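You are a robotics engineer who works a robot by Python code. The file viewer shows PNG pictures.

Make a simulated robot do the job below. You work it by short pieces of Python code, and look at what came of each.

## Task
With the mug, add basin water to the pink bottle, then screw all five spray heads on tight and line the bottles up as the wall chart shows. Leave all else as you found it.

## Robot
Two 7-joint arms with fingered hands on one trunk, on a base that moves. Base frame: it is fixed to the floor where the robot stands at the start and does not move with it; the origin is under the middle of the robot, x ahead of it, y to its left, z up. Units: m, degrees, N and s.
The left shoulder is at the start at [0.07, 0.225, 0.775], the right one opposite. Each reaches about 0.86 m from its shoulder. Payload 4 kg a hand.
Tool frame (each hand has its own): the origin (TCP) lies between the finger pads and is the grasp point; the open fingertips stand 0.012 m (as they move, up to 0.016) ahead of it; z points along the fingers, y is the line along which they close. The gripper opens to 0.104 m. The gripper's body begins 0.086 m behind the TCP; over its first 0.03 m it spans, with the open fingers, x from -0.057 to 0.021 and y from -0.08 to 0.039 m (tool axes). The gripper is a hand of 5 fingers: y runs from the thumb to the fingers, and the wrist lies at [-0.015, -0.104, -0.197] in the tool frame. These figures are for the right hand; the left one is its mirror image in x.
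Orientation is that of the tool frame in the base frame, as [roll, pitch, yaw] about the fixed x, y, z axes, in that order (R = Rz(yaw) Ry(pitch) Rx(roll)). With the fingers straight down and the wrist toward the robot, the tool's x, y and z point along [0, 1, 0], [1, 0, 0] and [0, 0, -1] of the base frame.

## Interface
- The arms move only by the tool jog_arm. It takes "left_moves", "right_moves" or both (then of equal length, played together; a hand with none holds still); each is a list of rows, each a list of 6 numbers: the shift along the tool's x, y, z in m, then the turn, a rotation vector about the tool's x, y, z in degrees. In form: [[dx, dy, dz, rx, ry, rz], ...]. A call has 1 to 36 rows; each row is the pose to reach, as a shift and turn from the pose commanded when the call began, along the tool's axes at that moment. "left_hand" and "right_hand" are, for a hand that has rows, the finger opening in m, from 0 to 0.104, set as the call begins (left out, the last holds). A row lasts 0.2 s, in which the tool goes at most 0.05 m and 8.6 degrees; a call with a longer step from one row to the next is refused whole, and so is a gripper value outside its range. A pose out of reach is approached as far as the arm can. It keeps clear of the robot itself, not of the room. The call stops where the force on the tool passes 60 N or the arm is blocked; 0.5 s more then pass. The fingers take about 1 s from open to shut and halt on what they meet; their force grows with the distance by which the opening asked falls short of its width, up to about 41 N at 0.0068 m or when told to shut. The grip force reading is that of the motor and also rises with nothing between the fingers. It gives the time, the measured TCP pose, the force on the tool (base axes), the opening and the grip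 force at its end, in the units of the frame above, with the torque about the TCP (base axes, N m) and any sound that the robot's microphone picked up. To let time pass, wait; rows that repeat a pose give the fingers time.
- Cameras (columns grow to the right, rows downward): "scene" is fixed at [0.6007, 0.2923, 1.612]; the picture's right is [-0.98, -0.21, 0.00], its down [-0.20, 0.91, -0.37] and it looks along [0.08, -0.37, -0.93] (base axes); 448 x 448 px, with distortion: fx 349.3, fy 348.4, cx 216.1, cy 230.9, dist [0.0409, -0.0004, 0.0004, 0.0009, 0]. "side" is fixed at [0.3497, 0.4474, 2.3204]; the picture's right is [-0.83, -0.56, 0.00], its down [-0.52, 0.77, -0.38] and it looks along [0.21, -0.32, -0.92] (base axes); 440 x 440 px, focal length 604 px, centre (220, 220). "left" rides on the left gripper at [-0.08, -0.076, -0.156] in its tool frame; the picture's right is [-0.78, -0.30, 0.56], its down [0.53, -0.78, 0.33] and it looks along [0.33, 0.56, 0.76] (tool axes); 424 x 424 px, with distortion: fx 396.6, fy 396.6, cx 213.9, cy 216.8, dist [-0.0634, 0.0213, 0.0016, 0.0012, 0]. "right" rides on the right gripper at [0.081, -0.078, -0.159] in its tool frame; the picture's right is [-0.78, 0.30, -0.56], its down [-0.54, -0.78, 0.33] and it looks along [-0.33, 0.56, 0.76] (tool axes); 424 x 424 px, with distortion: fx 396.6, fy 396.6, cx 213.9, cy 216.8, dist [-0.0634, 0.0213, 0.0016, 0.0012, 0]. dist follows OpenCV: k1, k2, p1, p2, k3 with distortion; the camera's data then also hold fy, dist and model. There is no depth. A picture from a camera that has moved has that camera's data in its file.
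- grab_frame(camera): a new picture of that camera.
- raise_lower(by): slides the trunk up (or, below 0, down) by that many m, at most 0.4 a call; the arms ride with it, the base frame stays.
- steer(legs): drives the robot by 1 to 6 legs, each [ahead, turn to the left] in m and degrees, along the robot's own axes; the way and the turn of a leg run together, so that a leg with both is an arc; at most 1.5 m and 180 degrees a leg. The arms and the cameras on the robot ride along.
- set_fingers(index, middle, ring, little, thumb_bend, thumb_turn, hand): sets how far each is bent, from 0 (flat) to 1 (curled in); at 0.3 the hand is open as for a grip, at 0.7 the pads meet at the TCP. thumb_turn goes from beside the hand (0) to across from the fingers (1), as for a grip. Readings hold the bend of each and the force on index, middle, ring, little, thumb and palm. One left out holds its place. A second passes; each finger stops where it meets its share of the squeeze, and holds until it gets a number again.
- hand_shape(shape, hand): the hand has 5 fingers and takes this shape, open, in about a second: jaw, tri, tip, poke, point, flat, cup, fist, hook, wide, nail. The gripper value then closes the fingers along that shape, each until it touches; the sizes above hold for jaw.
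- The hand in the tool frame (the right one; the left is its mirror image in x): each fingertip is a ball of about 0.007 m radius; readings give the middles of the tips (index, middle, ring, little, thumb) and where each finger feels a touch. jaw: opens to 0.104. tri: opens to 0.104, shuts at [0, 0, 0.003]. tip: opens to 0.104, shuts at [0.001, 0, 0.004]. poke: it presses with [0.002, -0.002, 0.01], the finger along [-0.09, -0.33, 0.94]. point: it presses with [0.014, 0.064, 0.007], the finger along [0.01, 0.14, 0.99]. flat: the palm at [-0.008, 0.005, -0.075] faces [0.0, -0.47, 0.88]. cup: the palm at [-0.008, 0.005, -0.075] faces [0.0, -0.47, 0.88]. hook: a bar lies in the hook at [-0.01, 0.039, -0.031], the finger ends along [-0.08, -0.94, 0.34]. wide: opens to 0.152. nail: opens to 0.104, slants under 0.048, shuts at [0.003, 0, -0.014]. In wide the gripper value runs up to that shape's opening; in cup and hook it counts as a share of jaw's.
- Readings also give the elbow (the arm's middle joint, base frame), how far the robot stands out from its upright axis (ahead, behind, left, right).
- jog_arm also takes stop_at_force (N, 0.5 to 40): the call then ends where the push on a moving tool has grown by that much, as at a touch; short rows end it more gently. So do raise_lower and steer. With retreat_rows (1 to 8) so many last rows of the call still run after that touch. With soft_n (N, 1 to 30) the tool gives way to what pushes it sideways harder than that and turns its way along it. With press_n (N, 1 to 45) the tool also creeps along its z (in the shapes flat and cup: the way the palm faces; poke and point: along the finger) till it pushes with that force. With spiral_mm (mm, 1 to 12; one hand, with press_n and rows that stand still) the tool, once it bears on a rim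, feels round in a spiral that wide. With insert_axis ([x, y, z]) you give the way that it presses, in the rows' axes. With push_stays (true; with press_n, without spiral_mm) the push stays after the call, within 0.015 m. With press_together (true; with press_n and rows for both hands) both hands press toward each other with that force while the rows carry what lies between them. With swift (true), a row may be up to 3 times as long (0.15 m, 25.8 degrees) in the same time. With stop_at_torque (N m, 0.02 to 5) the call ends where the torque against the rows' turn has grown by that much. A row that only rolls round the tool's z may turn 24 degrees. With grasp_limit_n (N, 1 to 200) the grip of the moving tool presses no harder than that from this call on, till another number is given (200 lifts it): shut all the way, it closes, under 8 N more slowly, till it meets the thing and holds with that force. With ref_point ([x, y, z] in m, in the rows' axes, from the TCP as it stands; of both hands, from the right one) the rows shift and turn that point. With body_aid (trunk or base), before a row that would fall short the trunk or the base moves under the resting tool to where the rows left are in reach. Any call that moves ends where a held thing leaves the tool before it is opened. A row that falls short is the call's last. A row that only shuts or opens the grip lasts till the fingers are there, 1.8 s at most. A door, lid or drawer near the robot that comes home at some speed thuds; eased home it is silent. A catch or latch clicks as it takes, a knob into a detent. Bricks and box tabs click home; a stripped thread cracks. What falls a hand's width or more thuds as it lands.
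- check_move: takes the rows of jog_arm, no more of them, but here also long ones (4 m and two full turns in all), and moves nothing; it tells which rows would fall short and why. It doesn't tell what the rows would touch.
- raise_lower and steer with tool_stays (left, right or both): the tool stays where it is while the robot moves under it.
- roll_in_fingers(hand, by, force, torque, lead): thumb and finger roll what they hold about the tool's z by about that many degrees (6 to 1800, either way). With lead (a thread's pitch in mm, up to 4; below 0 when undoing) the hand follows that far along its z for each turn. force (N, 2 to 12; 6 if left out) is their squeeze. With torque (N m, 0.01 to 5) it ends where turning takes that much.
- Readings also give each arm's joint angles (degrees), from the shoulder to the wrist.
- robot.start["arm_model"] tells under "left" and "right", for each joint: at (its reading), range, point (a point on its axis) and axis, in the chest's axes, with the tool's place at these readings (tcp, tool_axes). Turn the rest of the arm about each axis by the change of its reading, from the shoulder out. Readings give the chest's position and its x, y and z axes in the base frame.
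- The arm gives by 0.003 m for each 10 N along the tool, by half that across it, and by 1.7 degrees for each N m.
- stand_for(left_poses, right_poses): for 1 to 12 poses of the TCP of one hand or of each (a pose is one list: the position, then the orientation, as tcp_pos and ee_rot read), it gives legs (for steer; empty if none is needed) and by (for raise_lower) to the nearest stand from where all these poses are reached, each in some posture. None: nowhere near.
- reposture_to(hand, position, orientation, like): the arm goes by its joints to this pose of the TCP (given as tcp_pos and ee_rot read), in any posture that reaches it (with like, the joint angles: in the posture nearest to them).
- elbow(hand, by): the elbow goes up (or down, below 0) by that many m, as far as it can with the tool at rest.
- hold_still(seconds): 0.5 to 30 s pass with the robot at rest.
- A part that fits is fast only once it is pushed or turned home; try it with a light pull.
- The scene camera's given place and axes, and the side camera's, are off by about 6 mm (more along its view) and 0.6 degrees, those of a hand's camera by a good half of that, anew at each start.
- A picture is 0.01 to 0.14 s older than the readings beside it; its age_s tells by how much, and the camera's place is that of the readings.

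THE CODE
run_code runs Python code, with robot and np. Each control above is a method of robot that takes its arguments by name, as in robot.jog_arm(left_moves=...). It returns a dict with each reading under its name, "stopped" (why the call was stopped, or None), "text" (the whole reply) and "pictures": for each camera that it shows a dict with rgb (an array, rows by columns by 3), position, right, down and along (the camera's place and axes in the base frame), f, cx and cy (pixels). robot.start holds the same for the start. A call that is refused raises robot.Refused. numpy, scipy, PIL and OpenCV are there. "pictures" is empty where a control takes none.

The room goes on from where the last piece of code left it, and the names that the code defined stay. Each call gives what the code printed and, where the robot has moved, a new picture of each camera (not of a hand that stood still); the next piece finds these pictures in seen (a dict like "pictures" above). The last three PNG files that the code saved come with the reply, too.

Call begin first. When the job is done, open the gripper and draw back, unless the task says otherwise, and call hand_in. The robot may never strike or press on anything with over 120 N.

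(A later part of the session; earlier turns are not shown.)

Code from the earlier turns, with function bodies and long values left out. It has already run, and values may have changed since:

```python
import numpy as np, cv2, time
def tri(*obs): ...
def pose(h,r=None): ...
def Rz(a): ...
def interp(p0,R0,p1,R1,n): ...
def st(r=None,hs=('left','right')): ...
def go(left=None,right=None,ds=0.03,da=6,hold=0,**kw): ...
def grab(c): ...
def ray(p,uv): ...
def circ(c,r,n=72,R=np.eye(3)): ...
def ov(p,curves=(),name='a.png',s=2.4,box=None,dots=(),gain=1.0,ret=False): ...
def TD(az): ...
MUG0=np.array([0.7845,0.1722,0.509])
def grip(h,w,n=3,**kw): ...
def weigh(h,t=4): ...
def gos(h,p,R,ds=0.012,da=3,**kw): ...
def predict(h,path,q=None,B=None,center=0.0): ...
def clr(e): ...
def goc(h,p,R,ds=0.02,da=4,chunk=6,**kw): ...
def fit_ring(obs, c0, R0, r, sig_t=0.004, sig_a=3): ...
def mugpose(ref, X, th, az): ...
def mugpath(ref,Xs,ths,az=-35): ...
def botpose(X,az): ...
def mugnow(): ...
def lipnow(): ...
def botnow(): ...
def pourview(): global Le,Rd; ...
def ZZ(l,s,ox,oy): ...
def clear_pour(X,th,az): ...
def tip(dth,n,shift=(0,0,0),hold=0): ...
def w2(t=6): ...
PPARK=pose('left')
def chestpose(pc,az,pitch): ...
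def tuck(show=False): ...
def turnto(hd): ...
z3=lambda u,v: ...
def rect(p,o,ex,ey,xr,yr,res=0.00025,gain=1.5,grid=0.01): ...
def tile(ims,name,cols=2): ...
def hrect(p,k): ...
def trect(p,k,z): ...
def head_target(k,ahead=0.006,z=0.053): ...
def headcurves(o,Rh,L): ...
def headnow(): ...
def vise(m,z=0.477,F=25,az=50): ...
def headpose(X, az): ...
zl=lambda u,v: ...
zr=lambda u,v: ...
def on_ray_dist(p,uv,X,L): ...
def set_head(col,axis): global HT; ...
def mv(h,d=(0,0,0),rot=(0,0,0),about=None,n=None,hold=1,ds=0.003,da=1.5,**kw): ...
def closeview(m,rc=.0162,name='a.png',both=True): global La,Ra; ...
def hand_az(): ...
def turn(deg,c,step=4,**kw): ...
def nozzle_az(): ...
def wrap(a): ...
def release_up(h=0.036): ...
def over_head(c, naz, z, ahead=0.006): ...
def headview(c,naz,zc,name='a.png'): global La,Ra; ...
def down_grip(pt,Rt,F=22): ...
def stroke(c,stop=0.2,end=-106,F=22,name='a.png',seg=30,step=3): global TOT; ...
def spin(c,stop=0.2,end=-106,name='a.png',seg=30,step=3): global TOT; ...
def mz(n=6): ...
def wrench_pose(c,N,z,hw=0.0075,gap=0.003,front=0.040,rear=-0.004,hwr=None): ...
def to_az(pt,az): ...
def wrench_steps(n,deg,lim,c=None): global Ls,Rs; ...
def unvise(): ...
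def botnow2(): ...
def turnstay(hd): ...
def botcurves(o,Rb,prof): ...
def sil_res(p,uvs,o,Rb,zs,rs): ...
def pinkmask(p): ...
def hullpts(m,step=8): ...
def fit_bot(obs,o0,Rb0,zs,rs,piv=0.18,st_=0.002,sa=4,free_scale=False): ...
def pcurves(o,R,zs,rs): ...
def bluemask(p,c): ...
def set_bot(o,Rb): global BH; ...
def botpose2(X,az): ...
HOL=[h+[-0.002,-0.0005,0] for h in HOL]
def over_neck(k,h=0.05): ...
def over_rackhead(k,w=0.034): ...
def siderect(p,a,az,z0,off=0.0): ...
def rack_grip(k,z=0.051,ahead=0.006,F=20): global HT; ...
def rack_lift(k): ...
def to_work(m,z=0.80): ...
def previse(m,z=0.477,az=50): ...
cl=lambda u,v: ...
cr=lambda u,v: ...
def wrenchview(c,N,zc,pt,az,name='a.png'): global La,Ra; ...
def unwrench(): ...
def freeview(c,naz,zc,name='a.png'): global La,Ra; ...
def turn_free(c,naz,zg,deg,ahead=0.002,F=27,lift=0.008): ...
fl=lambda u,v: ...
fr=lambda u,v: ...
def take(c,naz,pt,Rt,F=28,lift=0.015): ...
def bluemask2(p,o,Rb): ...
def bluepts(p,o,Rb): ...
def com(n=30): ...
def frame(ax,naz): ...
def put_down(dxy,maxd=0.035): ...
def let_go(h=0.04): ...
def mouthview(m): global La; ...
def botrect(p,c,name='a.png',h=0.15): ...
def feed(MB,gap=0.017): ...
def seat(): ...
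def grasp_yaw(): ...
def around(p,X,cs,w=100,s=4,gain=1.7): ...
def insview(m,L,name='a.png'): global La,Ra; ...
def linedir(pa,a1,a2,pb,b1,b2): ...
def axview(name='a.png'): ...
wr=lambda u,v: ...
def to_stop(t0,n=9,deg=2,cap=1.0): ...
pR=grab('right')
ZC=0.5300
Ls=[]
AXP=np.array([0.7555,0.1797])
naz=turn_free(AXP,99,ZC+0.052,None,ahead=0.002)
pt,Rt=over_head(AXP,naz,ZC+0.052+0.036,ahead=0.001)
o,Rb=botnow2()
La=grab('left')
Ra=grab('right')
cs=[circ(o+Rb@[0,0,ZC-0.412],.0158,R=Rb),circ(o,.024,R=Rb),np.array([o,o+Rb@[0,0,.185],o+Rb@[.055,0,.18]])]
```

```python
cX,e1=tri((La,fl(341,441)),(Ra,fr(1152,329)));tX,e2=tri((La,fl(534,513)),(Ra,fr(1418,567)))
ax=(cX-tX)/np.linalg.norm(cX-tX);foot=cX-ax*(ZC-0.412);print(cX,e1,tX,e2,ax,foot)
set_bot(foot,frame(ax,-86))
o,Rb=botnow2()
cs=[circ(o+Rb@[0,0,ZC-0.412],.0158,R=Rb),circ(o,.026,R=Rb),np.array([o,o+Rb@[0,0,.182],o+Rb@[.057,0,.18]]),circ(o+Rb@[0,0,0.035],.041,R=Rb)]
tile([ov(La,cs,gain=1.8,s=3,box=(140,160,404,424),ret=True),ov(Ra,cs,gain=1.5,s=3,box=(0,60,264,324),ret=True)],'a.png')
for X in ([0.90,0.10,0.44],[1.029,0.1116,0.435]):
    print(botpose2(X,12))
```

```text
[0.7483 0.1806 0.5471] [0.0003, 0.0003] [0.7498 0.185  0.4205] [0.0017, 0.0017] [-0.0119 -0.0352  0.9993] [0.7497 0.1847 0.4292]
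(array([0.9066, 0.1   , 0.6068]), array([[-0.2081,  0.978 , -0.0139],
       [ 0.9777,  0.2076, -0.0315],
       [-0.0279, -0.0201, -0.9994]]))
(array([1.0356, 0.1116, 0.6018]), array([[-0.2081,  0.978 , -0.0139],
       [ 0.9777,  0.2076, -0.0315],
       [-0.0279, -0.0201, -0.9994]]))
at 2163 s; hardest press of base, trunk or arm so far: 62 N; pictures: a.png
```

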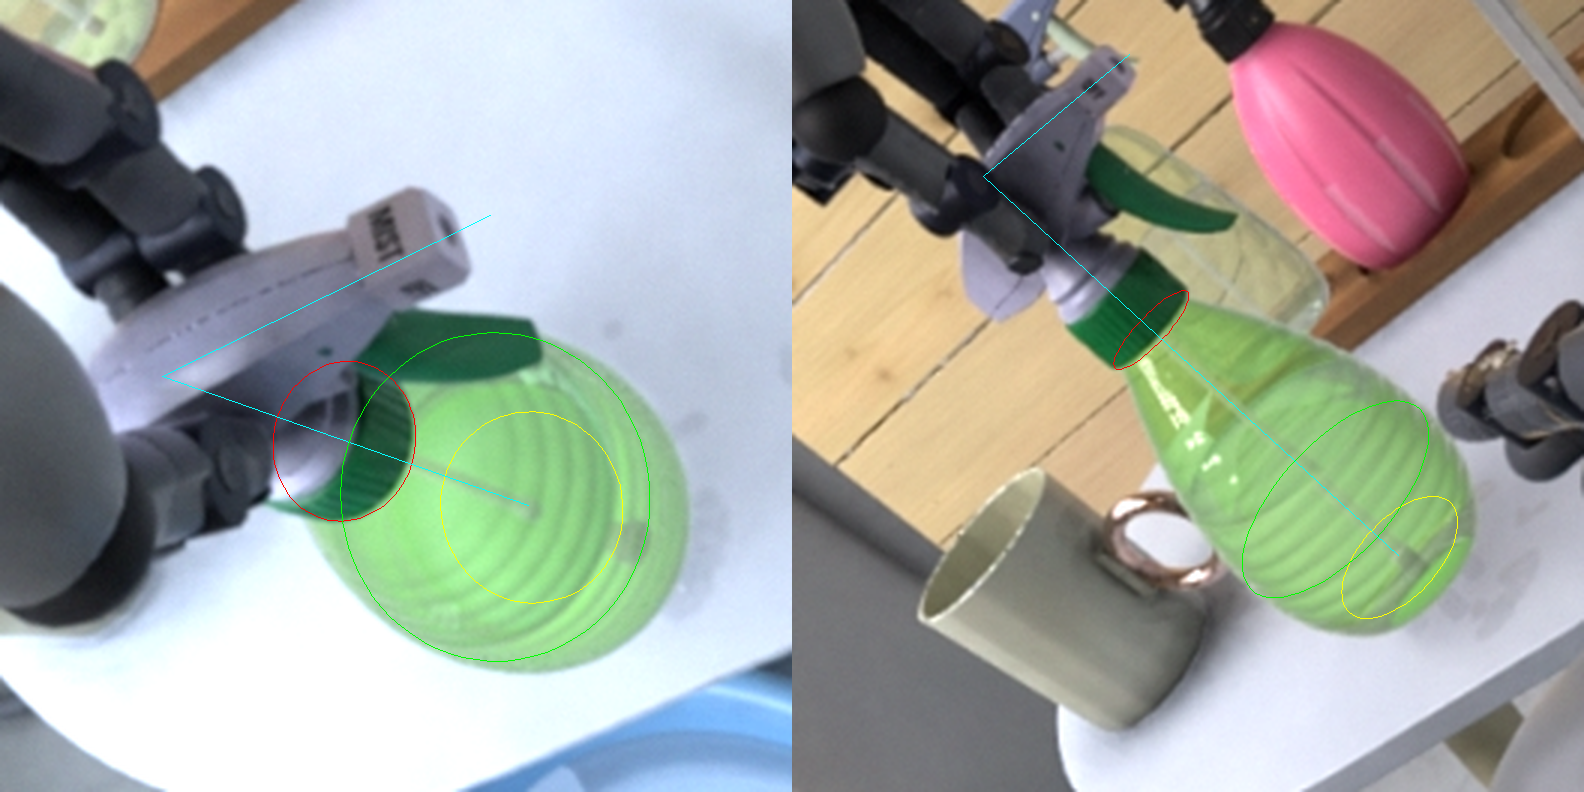

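```python
r=gos('left',*botpose2([0.7497,0.1847,0.445],10),ds=0.004,da=1)
r=gos('left',*botpose2([0.87,0.155,0.445],12),ds=0.008,stop_at_force=3);assert not r['stopped']
turnstay(-15)
r=gos('left',*botpose2([0.935,0.096,0.443],14),ds=0.008,stop_at_force=3);assert not r['stopped']
weigh('left',0.6);st()
La=grab('left');Ra=grab('right');o,Rb=botnow2();print(o,Rb[:,2])
cs=[circ(o+Rb@[0,0,ZC-0.412],.0158,R=Rb),circ(o,.026,R=Rb),circ(HOL[2],.033),circ(HOL[1],.033),circ(HOL[3],.033)]
tile([ov(La,cs,gain=1.6,s=2,ret=True),ov(Ra,cs,gain=1.5,s=2,ret=True)],'a.png')
```

```text
base [0.2092, -0.1029, -15.3] clr 0.123 0.225
left mean F [-0.15, -0.07, -3.43] M [0.05, 0.0, -0.01] ff [14.9, 12.4, 0.1, 0.0, 27.5, 0.1]
left p [0.9418 0.0955 0.6084] rot [-178.9, 1.5, 103.8] F [-1.0, 1.4, -3.1] M [0.05, 0.0, -0.01] w 0.0107 ff [14.9, 12.4, 0.1, 0.0, 27.5, 0.1] q [100.7, 53.2, -109.3, 83.4, 64.5, -62.1, 69.0] elb [0.6042, 0.2861, 0.8581]
right p [ 0.6165 -0.1384  0.5273] rot [174.8, -78.4, 46.0] F [0.0, 0.2, 0.3] M [-0.01, 0.0, 0.02] w 0.103 ff [0.0, 0.1, 0.0, 0.1, 0.0, 0.0] q [-23.9, -1.0, -38.4, 118.7, -54.7, -23.2, 121.2] elb [0.1058, -0.2902, 0.5157]
t 2182.2 base [0.2092, -0.1029, -15.2] chest [0.2099, -0.0987, 0.8247]
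[0.9353 0.0956 0.4415] [-0.0005 -0.0019  1.    ]
at 2183 s; hardest press of base, trunk or arm so far: 62 N; pictures: scene, right, left, side, a.png
```

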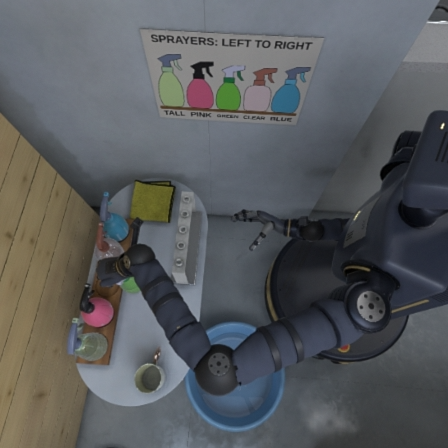

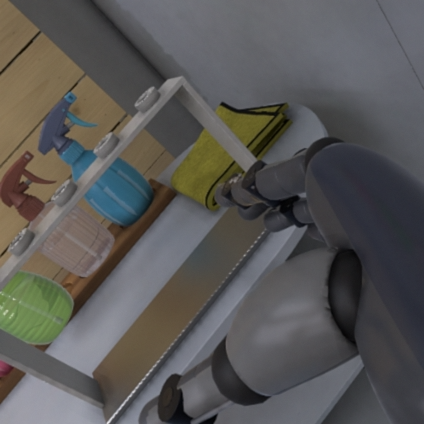

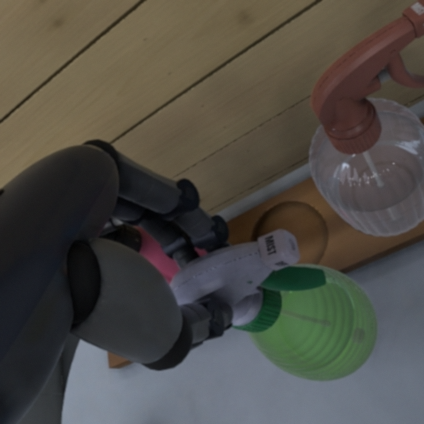

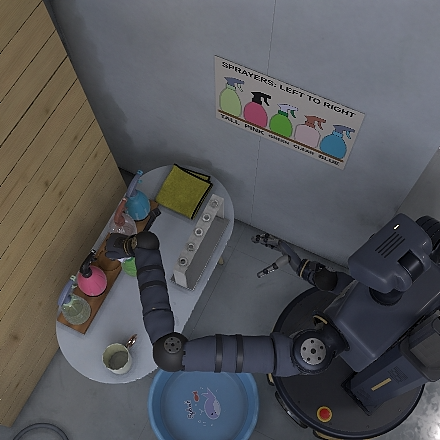

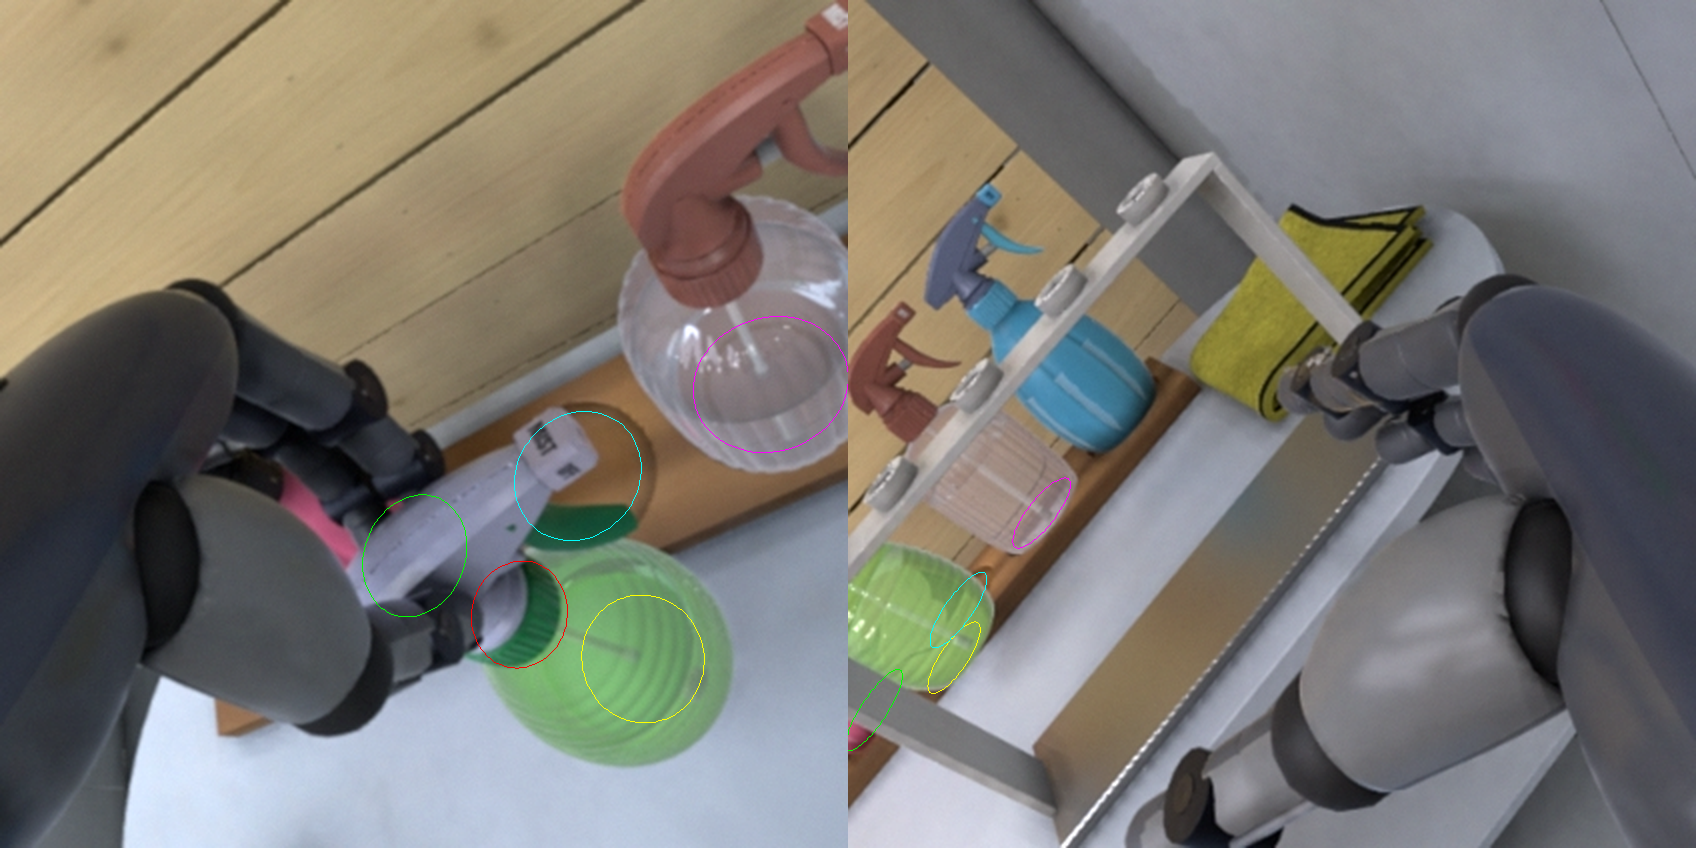

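```python
p,R=pose('right')
Rn=Rz(20)@R;pn=np.array([0.60,-0.05,0.56])
o=predict('right',interp(p,R,pn,Rn,8));print([(x[0],round(clr(x[1]),3)) for x in o])
goc('right',pn,Rn,chunk=4);st(hs=['right'])
Ra=grab('right');o,Rb=botnow2()
cs=[circ(o+Rb@[0,0,ZC-0.412],.0158,R=Rb),circ(o,.026,R=Rb),circ(HOL[2],.037)]
ov(Ra,cs,gain=1.5,s=2.6,name='a.png')
rect(La,HOL[2],[0,-1,0],[1,0,0],(-0.06,0.06),(-0.06,0.06),res=0.0002,gain=1.8).save('b.png')
```

```text
[(np.True_, np.float64(0.166)), (np.True_, np.float64(0.154)), (np.True_, np.float64(0.142)), (np.True_, np.float64(0.131)), (np.True_, np.float64(0.12)), (np.True_, np.float64(0.11)), (np.True_, np.float64(0.1)), (np.True_, np.float64(0.09))]
right p [ 0.6004 -0.0514  0.5603] rot [174.2, -78.6, 66.8] F [-0.1, -0.1, -0.7] M [-0.01, 0.02, 0.06] w 0.103 ff [0.1, 0.0, 0.1, 0.0, 0.0, 0.1] q [-6.9, 8.6, -54.1, 120.7, -31.4, -32.0, 111.3] elb [0.1808, -0.3617, 0.4957]
t 2185.1 base [0.2092, -0.1029, -15.2] chest [0.2098, -0.0986, 0.8243]
at 2185 s; hardest press of base, trunk or arm so far: 62 N; pictures: scene, right, side, a.png, b.png
```

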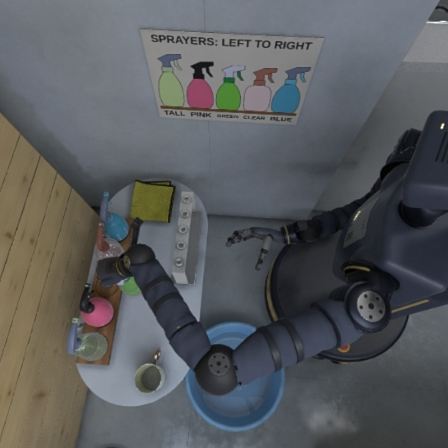

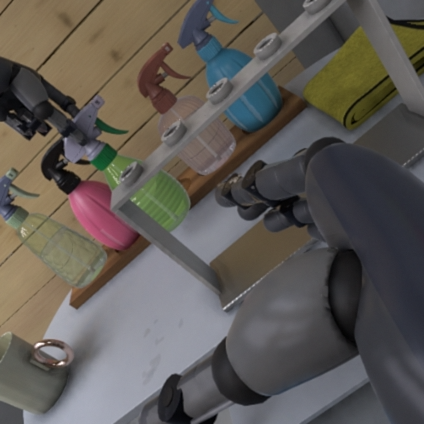

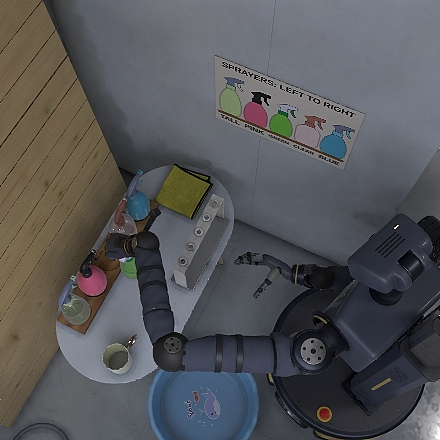

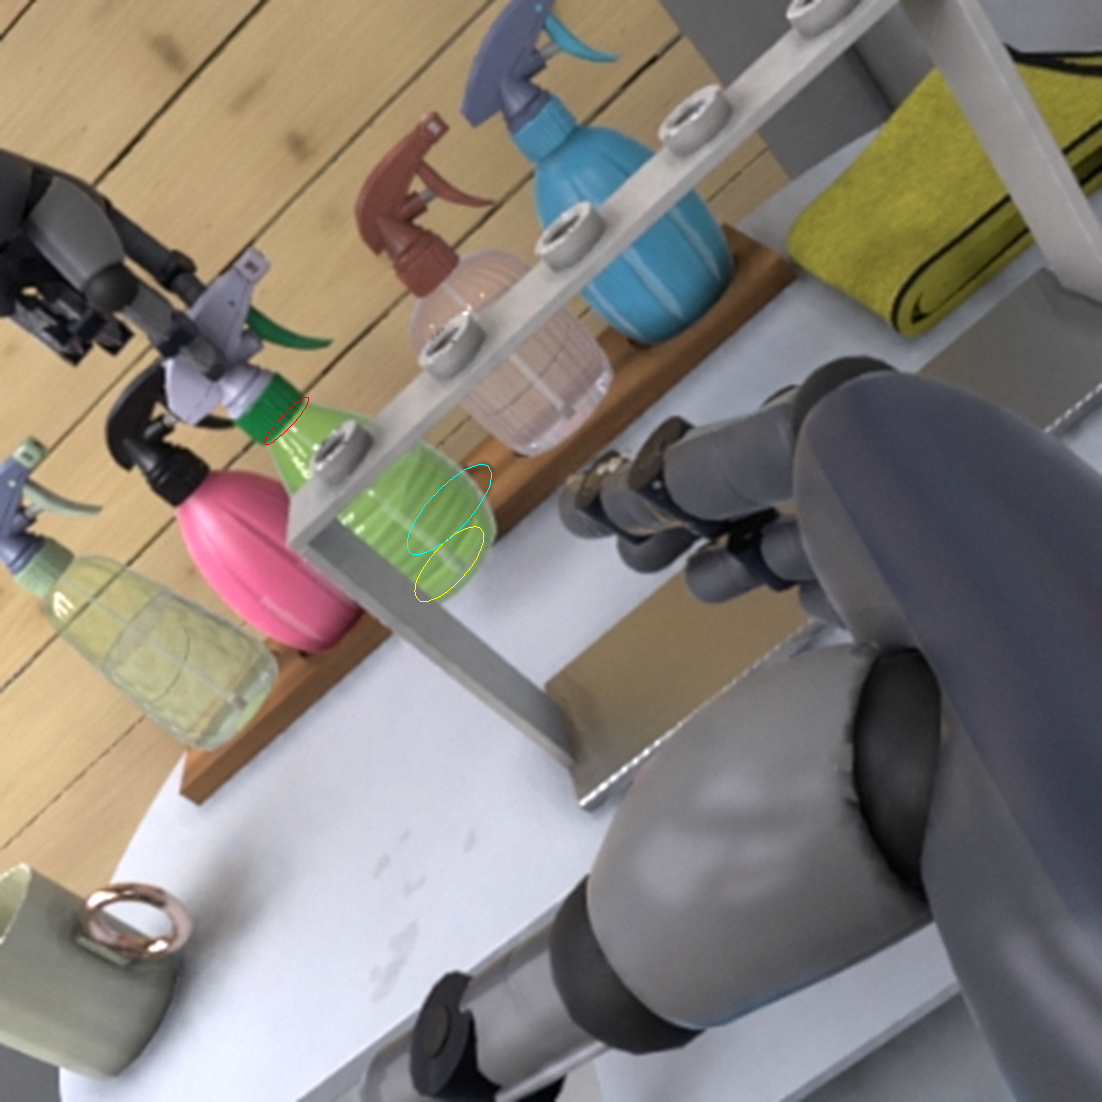

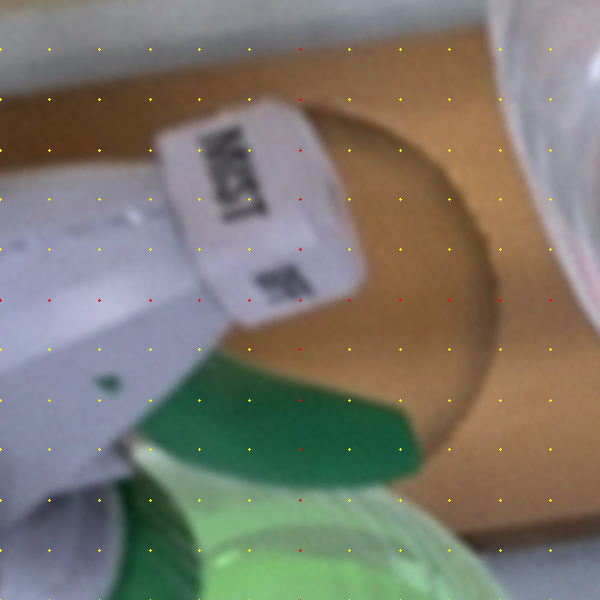

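```python
tile([ov(pR,[],gain=1.8,s=6,box=(0,30,130,160),ret=True),ov(Ls[0],[],gain=2.2,s=6,box=(60,0,190,130),ret=True),ov(Ra,[],gain=1.8,s=6,box=(0,70,130,200),ret=True)],'a.png',3)
```

```text
at 2185 s; hardest press of base, trunk or arm so far: 62 N; pictures: none, as the robot has not moved
```

```python
import os
tile([ov(pR,[],gain=1.8,s=5,box=(0,30,130,160),ret=True),ov(Ls[0],[],gain=2.2,s=5,box=(60,0,190,130),ret=True)],'c.png',2);print(os.getcwd(),os.path.getsize('c.png'))
```

```text
/workdir/runs/start0 569904
at 2185 s; hardest press of base, trunk or arm so far: 62 N; pictures: c.png
```

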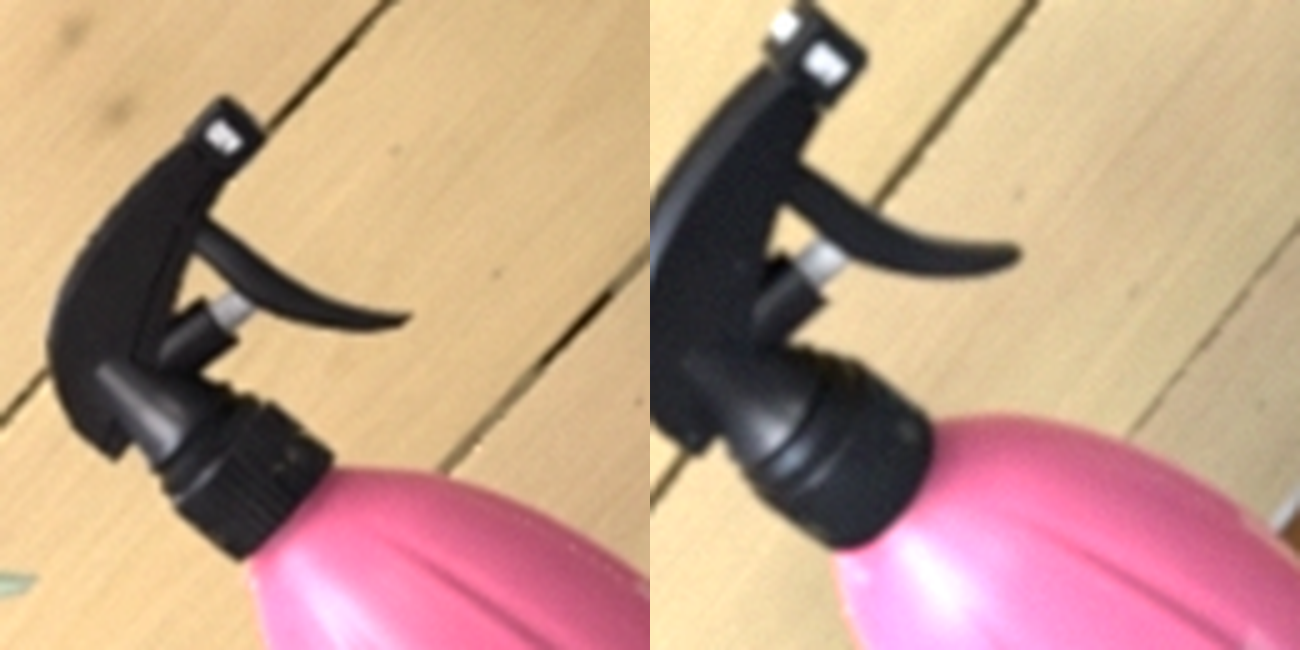

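```python
f1=lambda u,v:ZZ([(u,v)],5,0,30)[0];f2=lambda u,v:ZZ([(u-650,v)],5,60,0)[0]
for nm,a,b in [('label',(224,137),(825,63)),('nozzle lower tip',(264,133),(868,58)),('trigger',(412,317),(1020,252)),('collar',(287,505),(880,485))]:
    print(nm,tri((pR,f1(*a)),(Ls[0],f2(*b))))
# white tail: intersect with the head's mid plane
o,Rb=botnow2();n=Rb[:,1]
for uv in [(165,365),(170,408),(195,425),(258,250),(332,343)]:
    oo,v=ray(Ra,ZZ([uv],2.6,0,0)[0]);X=oo+v*((o-oo)@n)/(v@n);print(uv,Rb.T@(X-o))
print(Rb[:,0])
```

```text
label (array([1.016 , 0.1527, 0.6104]), [0.0008, 0.0008])
nozzle lower tip (array([1.0168, 0.1468, 0.6053]), [0.0012, 0.0012])
trigger (array([1.0205, 0.1545, 0.5586]), [0.0008, 0.0008])
collar (array([1.0158, 0.206 , 0.5507]), [0.0015, 0.0015])
(165, 365) [-0.0194 -0.      0.1779]
(170, 408) [-0.0344  0.      0.1623]
(195, 425) [-0.0328  0.      0.1482]
(258, 250) [0.0526 0.     0.1841]
(332, 343) [ 0.0448 -0.      0.1297]
[ 0.1703 -0.9854 -0.0019]
at 2185 s; hardest press of base, trunk or arm so far: 62 N; pictures: none, as the robot has not moved
```

```python
r=go(left=botpose2([0.985,0.099,0.440],13),ds=0.004,stop_at_force=1.5);assert not r['stopped']
weigh('left',0.5);print(botnow2()[0])
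r=go(left=botpose2([1.0285,0.1045,0.439],13),ds=0.003,stop_at_force=1.5);print(r['stopped'])
weigh('left',0.6)
La=grab('left');Ra=grab('right');o,Rb=botnow2();print(o,Rb[:,2])
cs=[circ(o+Rb@[0,0,ZC-0.412],.0158,R=Rb),circ(o,.028,R=Rb),circ(HOL[2],.0395)]
tile([ov(La,cs,gain=1.6,s=3,box=(160,160,424,424),ret=True),ov(Ra,cs,gain=1.5,s=3,box=(0,20,264,284),ret=True)],'a.png')
```

```text
left mean F [-0.31, 0.33, -3.41] M [0.0, -0.01, -0.03] ff [14.5, 10.1, 0.0, 0.0, 24.3, 0.1]
[0.9854 0.1004 0.4412]
None
left mean F [-0.06, 0.11, -3.57] M [0.04, 0.0, 0.01] ff [13.7, 11.6, 0.0, 0.1, 24.8, 0.0]
[1.0284 0.1042 0.4393] [ 0.0012 -0.0015  1.    ]
at 2196 s; hardest press of base, trunk or arm so far: 62 N; pictures: scene, left, side, a.png
```

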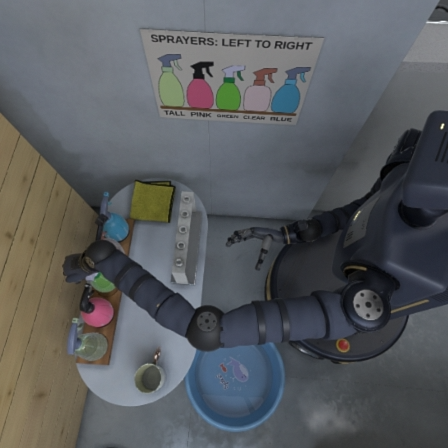

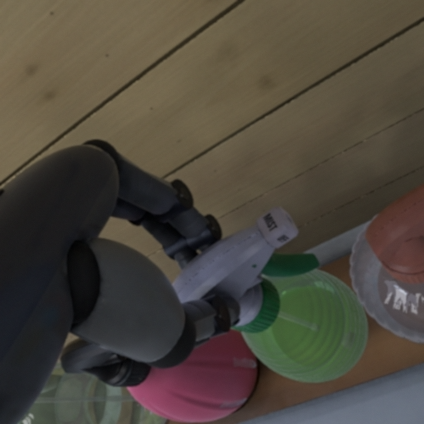

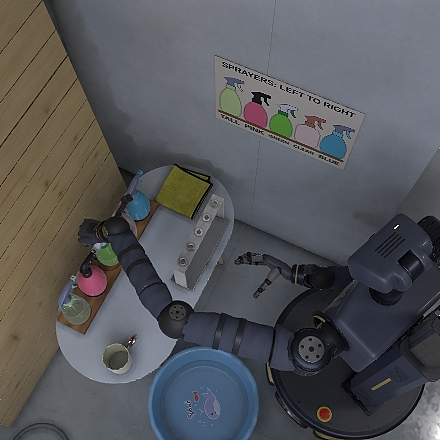

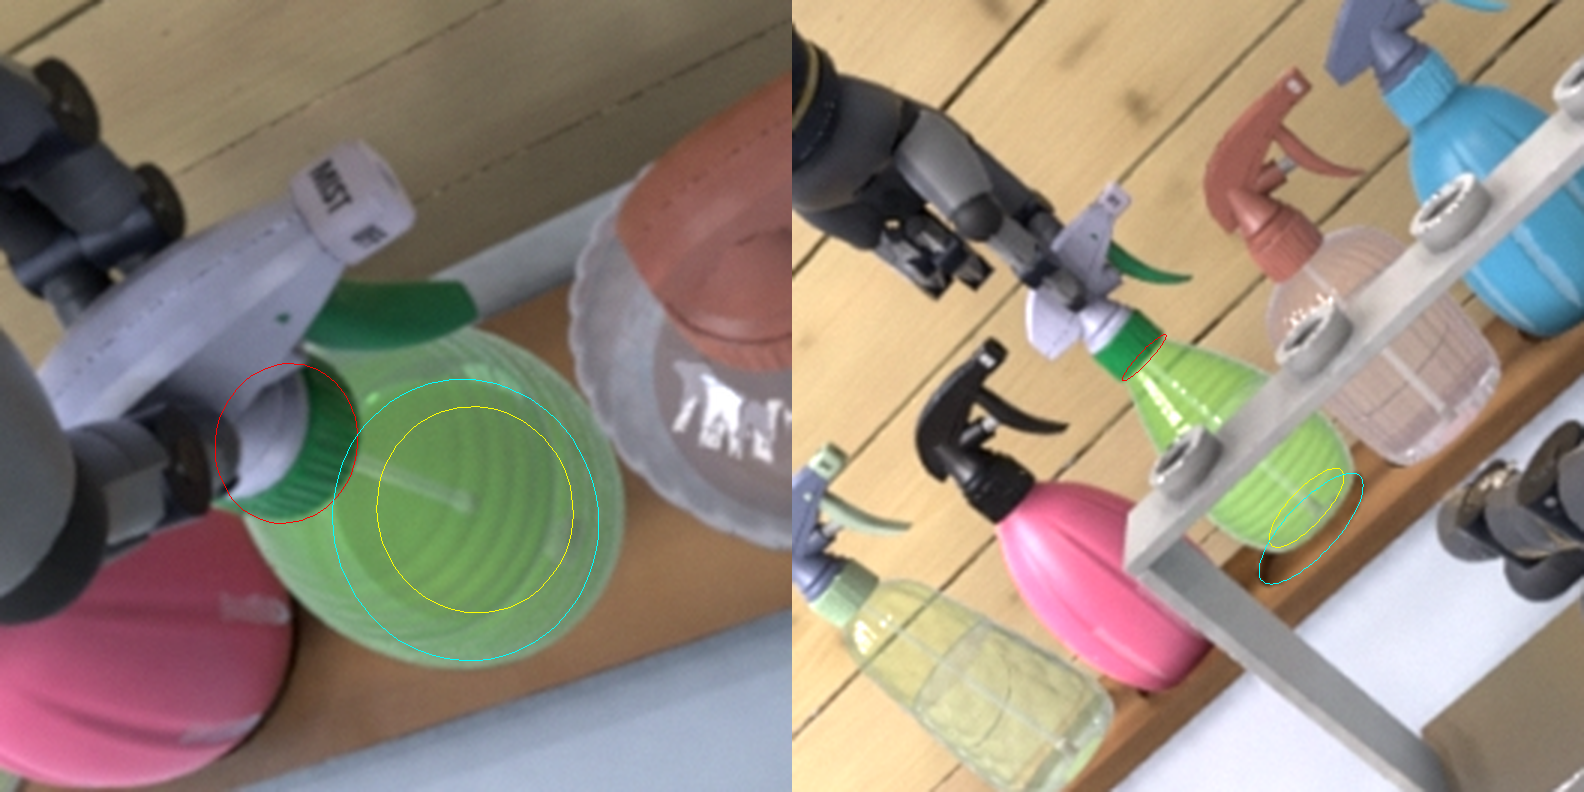

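```python
r=mv('left',[0,0,-0.004],ds=0.002,stop_at_force=2)
put_down([0.001,0.0055],maxd=0.022)
La=grab('left');Ra=grab('right');o,Rb=botnow2();print(o,Rb[:,2])
cs=[circ(o+Rb@[0,0,ZC-0.412],.0158,R=Rb),circ(o,.028,R=Rb),circ(HOL[2],.0395)]
tile([ov(La,cs,gain=1.6,s=3,box=(160,160,424,424),ret=True),ov(Ra,[],gain=1.6,s=4.4,box=(40,60,220,240),ret=True)],'a.png')
```

```text
STOPPED: stopped in row 10 (left hand): the force on the tool changed by as much as was asked; the commanded pose now lies on the row's line, as far along as the tool got
left mean F [-0.14, -0.28, -1.11] M [0.02, -0.02, 0.01] ff [13.7, 11.0, 0.0, 0.1, 24.7, 0.0]
[1.0359 0.1085 0.5911] foot [1.0294 0.1087 0.4242]
left mean F [0.38, 0.19, -1.23] M [-0.03, -0.03, -0.01] ff [13.7, 10.9, 0.1, 0.0, 24.5, 0.0]
[1.036  0.1085 0.5911]
left mean F [-0.09, -0.54, 0.17] M [-0.01, -0.04, 0.01] ff [13.7, 11.1, 0.0, 0.0, 25.0, 0.0]
[1.0361 0.1085 0.591 ]
[1.0296 0.1087 0.4241] [-0.0005 -0.0019  1.    ]
at 2204 s; hardest press of base, trunk or arm so far: 62 N; pictures: scene, left, side, a.png
```

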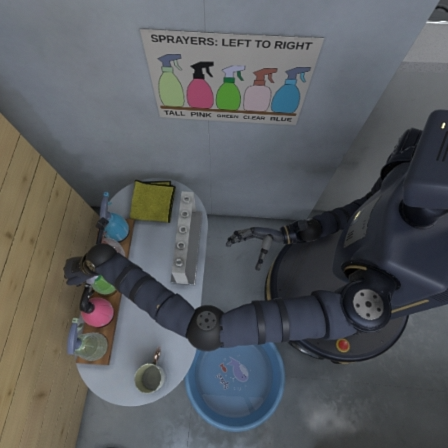

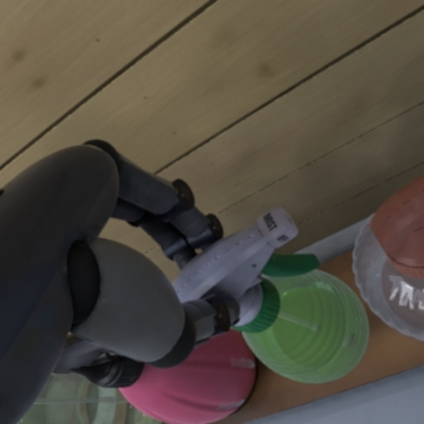

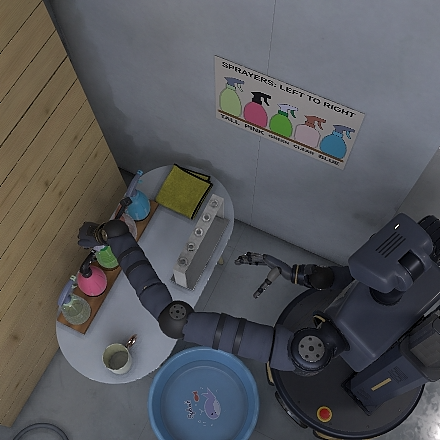

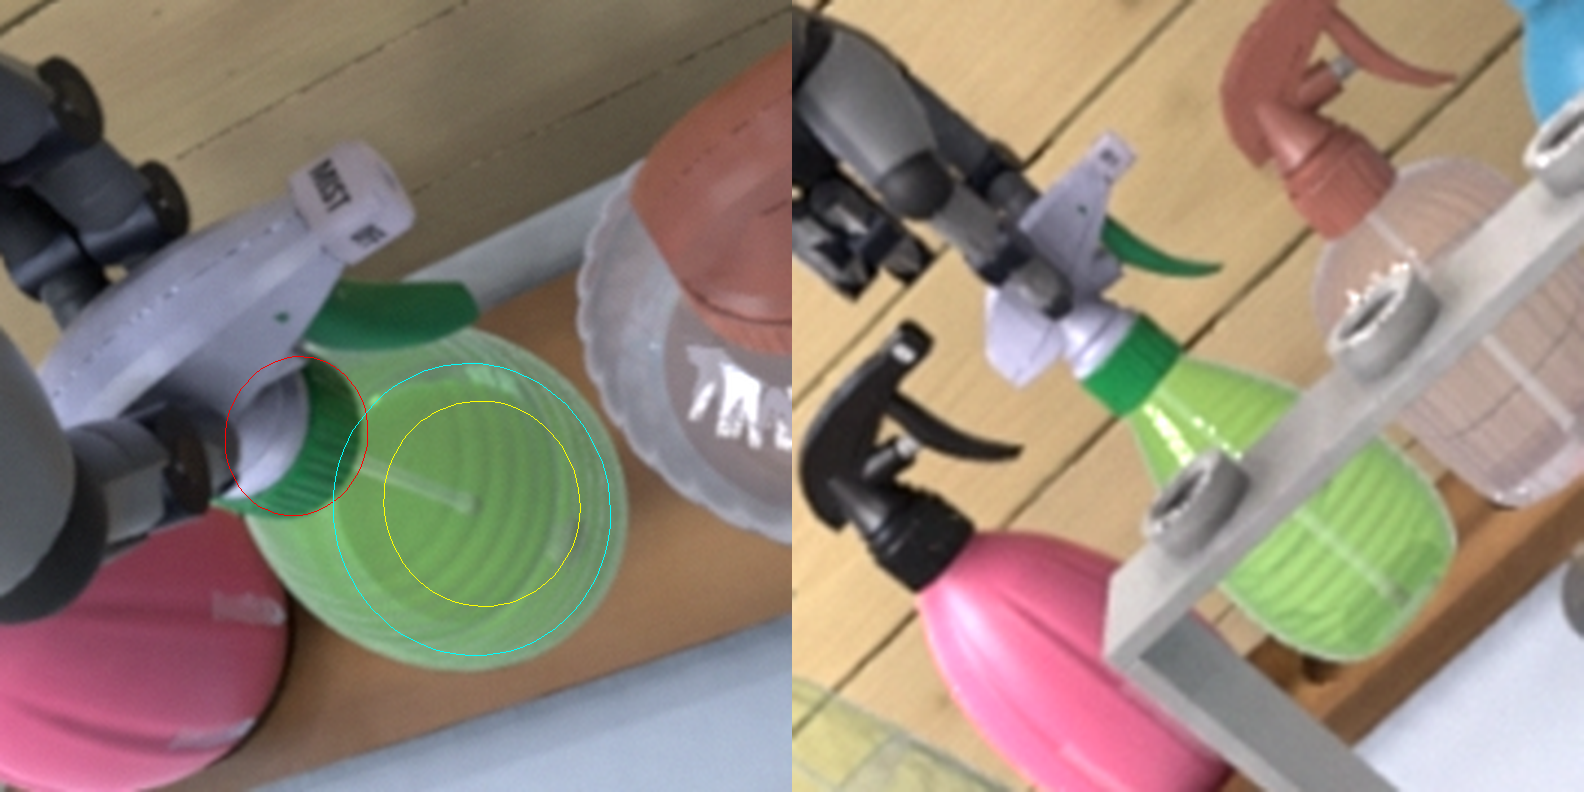

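```python
r=mv('left',[0,0,0.003],ds=0.0015,hold=1);weigh('left',0.5)
put_down([-0.0003,0.0026],maxd=0.012)
La=grab('left');Ra=grab('right');o,Rb=botnow2();print(o,Rb[:,2])
cs=[circ(o+Rb@[0,0,ZC-0.412],.0158,R=Rb),circ(o,.028,R=Rb),circ(HOL[2],.0395)]
tile([ov(La,cs,gain=1.6,s=3,box=(160,160,424,424),ret=True),ov(Ra,[],gain=1.6,s=4.4,box=(40,60,220,240),ret=True)],'a.png')
```

```text
left mean F [-0.26, -0.24, -2.9] M [0.01, -0.06, 0.0] ff [13.6, 11.1, 0.1, 0.1, 24.4, 0.0]
STOPPED: stopped in row 4 (left hand): the force on the tool changed by as much as was asked; the commanded pose now lies on the row's line, as far along as the tool got
left mean F [-0.48, -0.35, -2.1] M [0.01, 0.03, 0.01] ff [13.6, 11.0, 0.0, 0.0, 24.8, 0.0]
[1.0359 0.1102 0.5916] foot [1.0291 0.1103 0.4248]
left mean F [0.01, -0.03, -1.72] M [-0.01, 0.0, -0.01] ff [13.7, 11.0, 0.1, 0.0, 24.7, 0.1]
[1.0359 0.1103 0.5916]
left mean F [-0.15, -0.26, -0.13] M [0.02, -0.04, 0.0] ff [13.7, 11.0, 0.0, 0.0, 25.1, 0.1]
[1.0356 0.111  0.5914]
[1.0291 0.1112 0.4245] [-0.0005 -0.0019  1.    ]
at 2211 s; hardest press of base, trunk or arm so far: 62 N; pictures: scene, side, a.png
```

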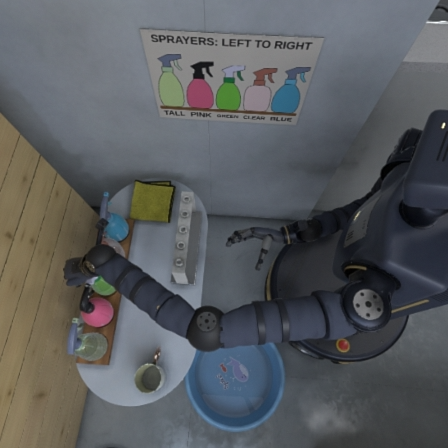

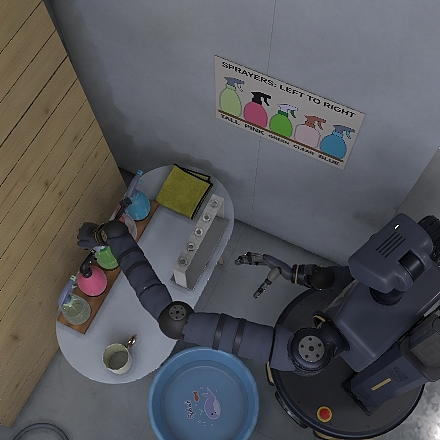

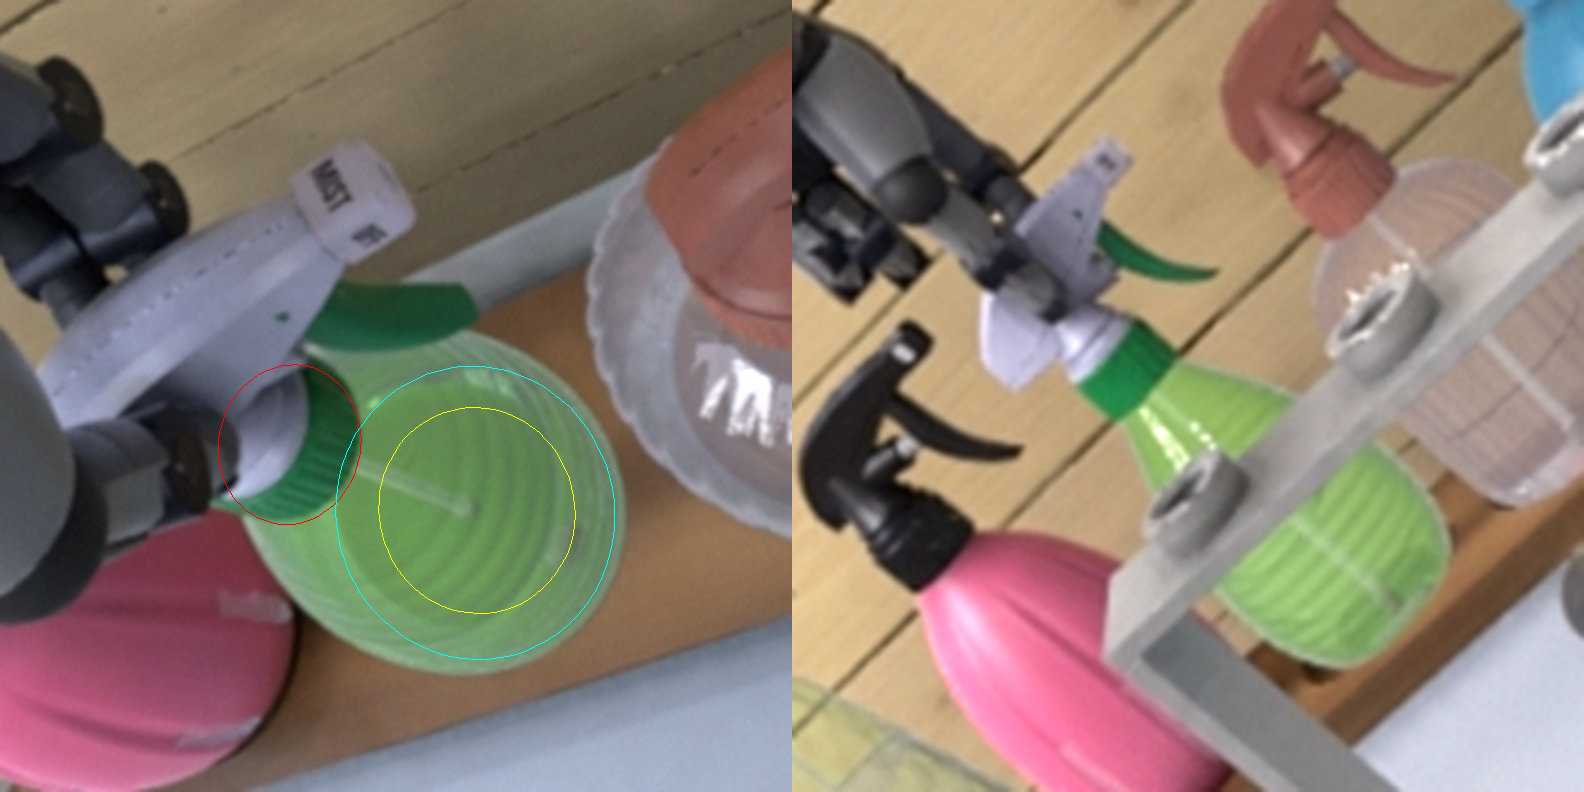

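```python
let_go(0.045)
p,R=pose('left')
r=gos('left',p+[-0.02,0,0.03],R,ds=0.008,stop_at_force=3);assert not r['stopped']
r=gos('left',[0.88,0.13,0.72],TD(10),ds=0.012,stop_at_force=3);assert not r['stopped']
La=grab('left');Ra=grab('right')
cs=[circ(h,.0395) for h in HOL]
tile([ov(La,cs,gain=1.6,s=2,ret=True),ov(Ra,[],gain=1.5,s=2.65,box=(0,0,320,320),ret=True)],'a.png')
print(PPARK,MUG0)
```

```text
left w 0.0275 f 0.0 [0.1, 0.0, 0.1, 0.0, 0.5, 0.1] F [0.5, 0.1, 0.0] M [0.0, 0.0, 0.0] tips [[-0.0084, 0.0197, 0.0038], [0.0088, 0.0197, 0.004], [0.0251, -0.0066, -0.0553], [0.0362, -0.0085, -0.0626], [-0.0001, -0.0195, 0.0023]]
left w 0.0379 f 0.0 [0.0, 0.1, 0.0, 0.0, 0.2, 0.0] F [0.0, -0.3, -1.2] M [0.01, 0.01, 0.01] tips [[-0.0077, 0.0253, 0.0043], [0.0077, 0.0263, 0.0038], [0.0251, -0.0066, -0.0553], [0.0362, -0.0085, -0.0626], [0.0001, -0.0284, 0.0025]]
(array([0.7969, 0.3571, 0.4835]), array([[-0.2682,  0.5706,  0.7762],
       [ 0.2096,  0.821 , -0.5311],
       [-0.9403,  0.0202, -0.3398]])) [0.7845 0.1722 0.509 ]
at 2226 s; hardest press of base, trunk or arm so far: 62 N; pictures: scene, left, side, a.png
```

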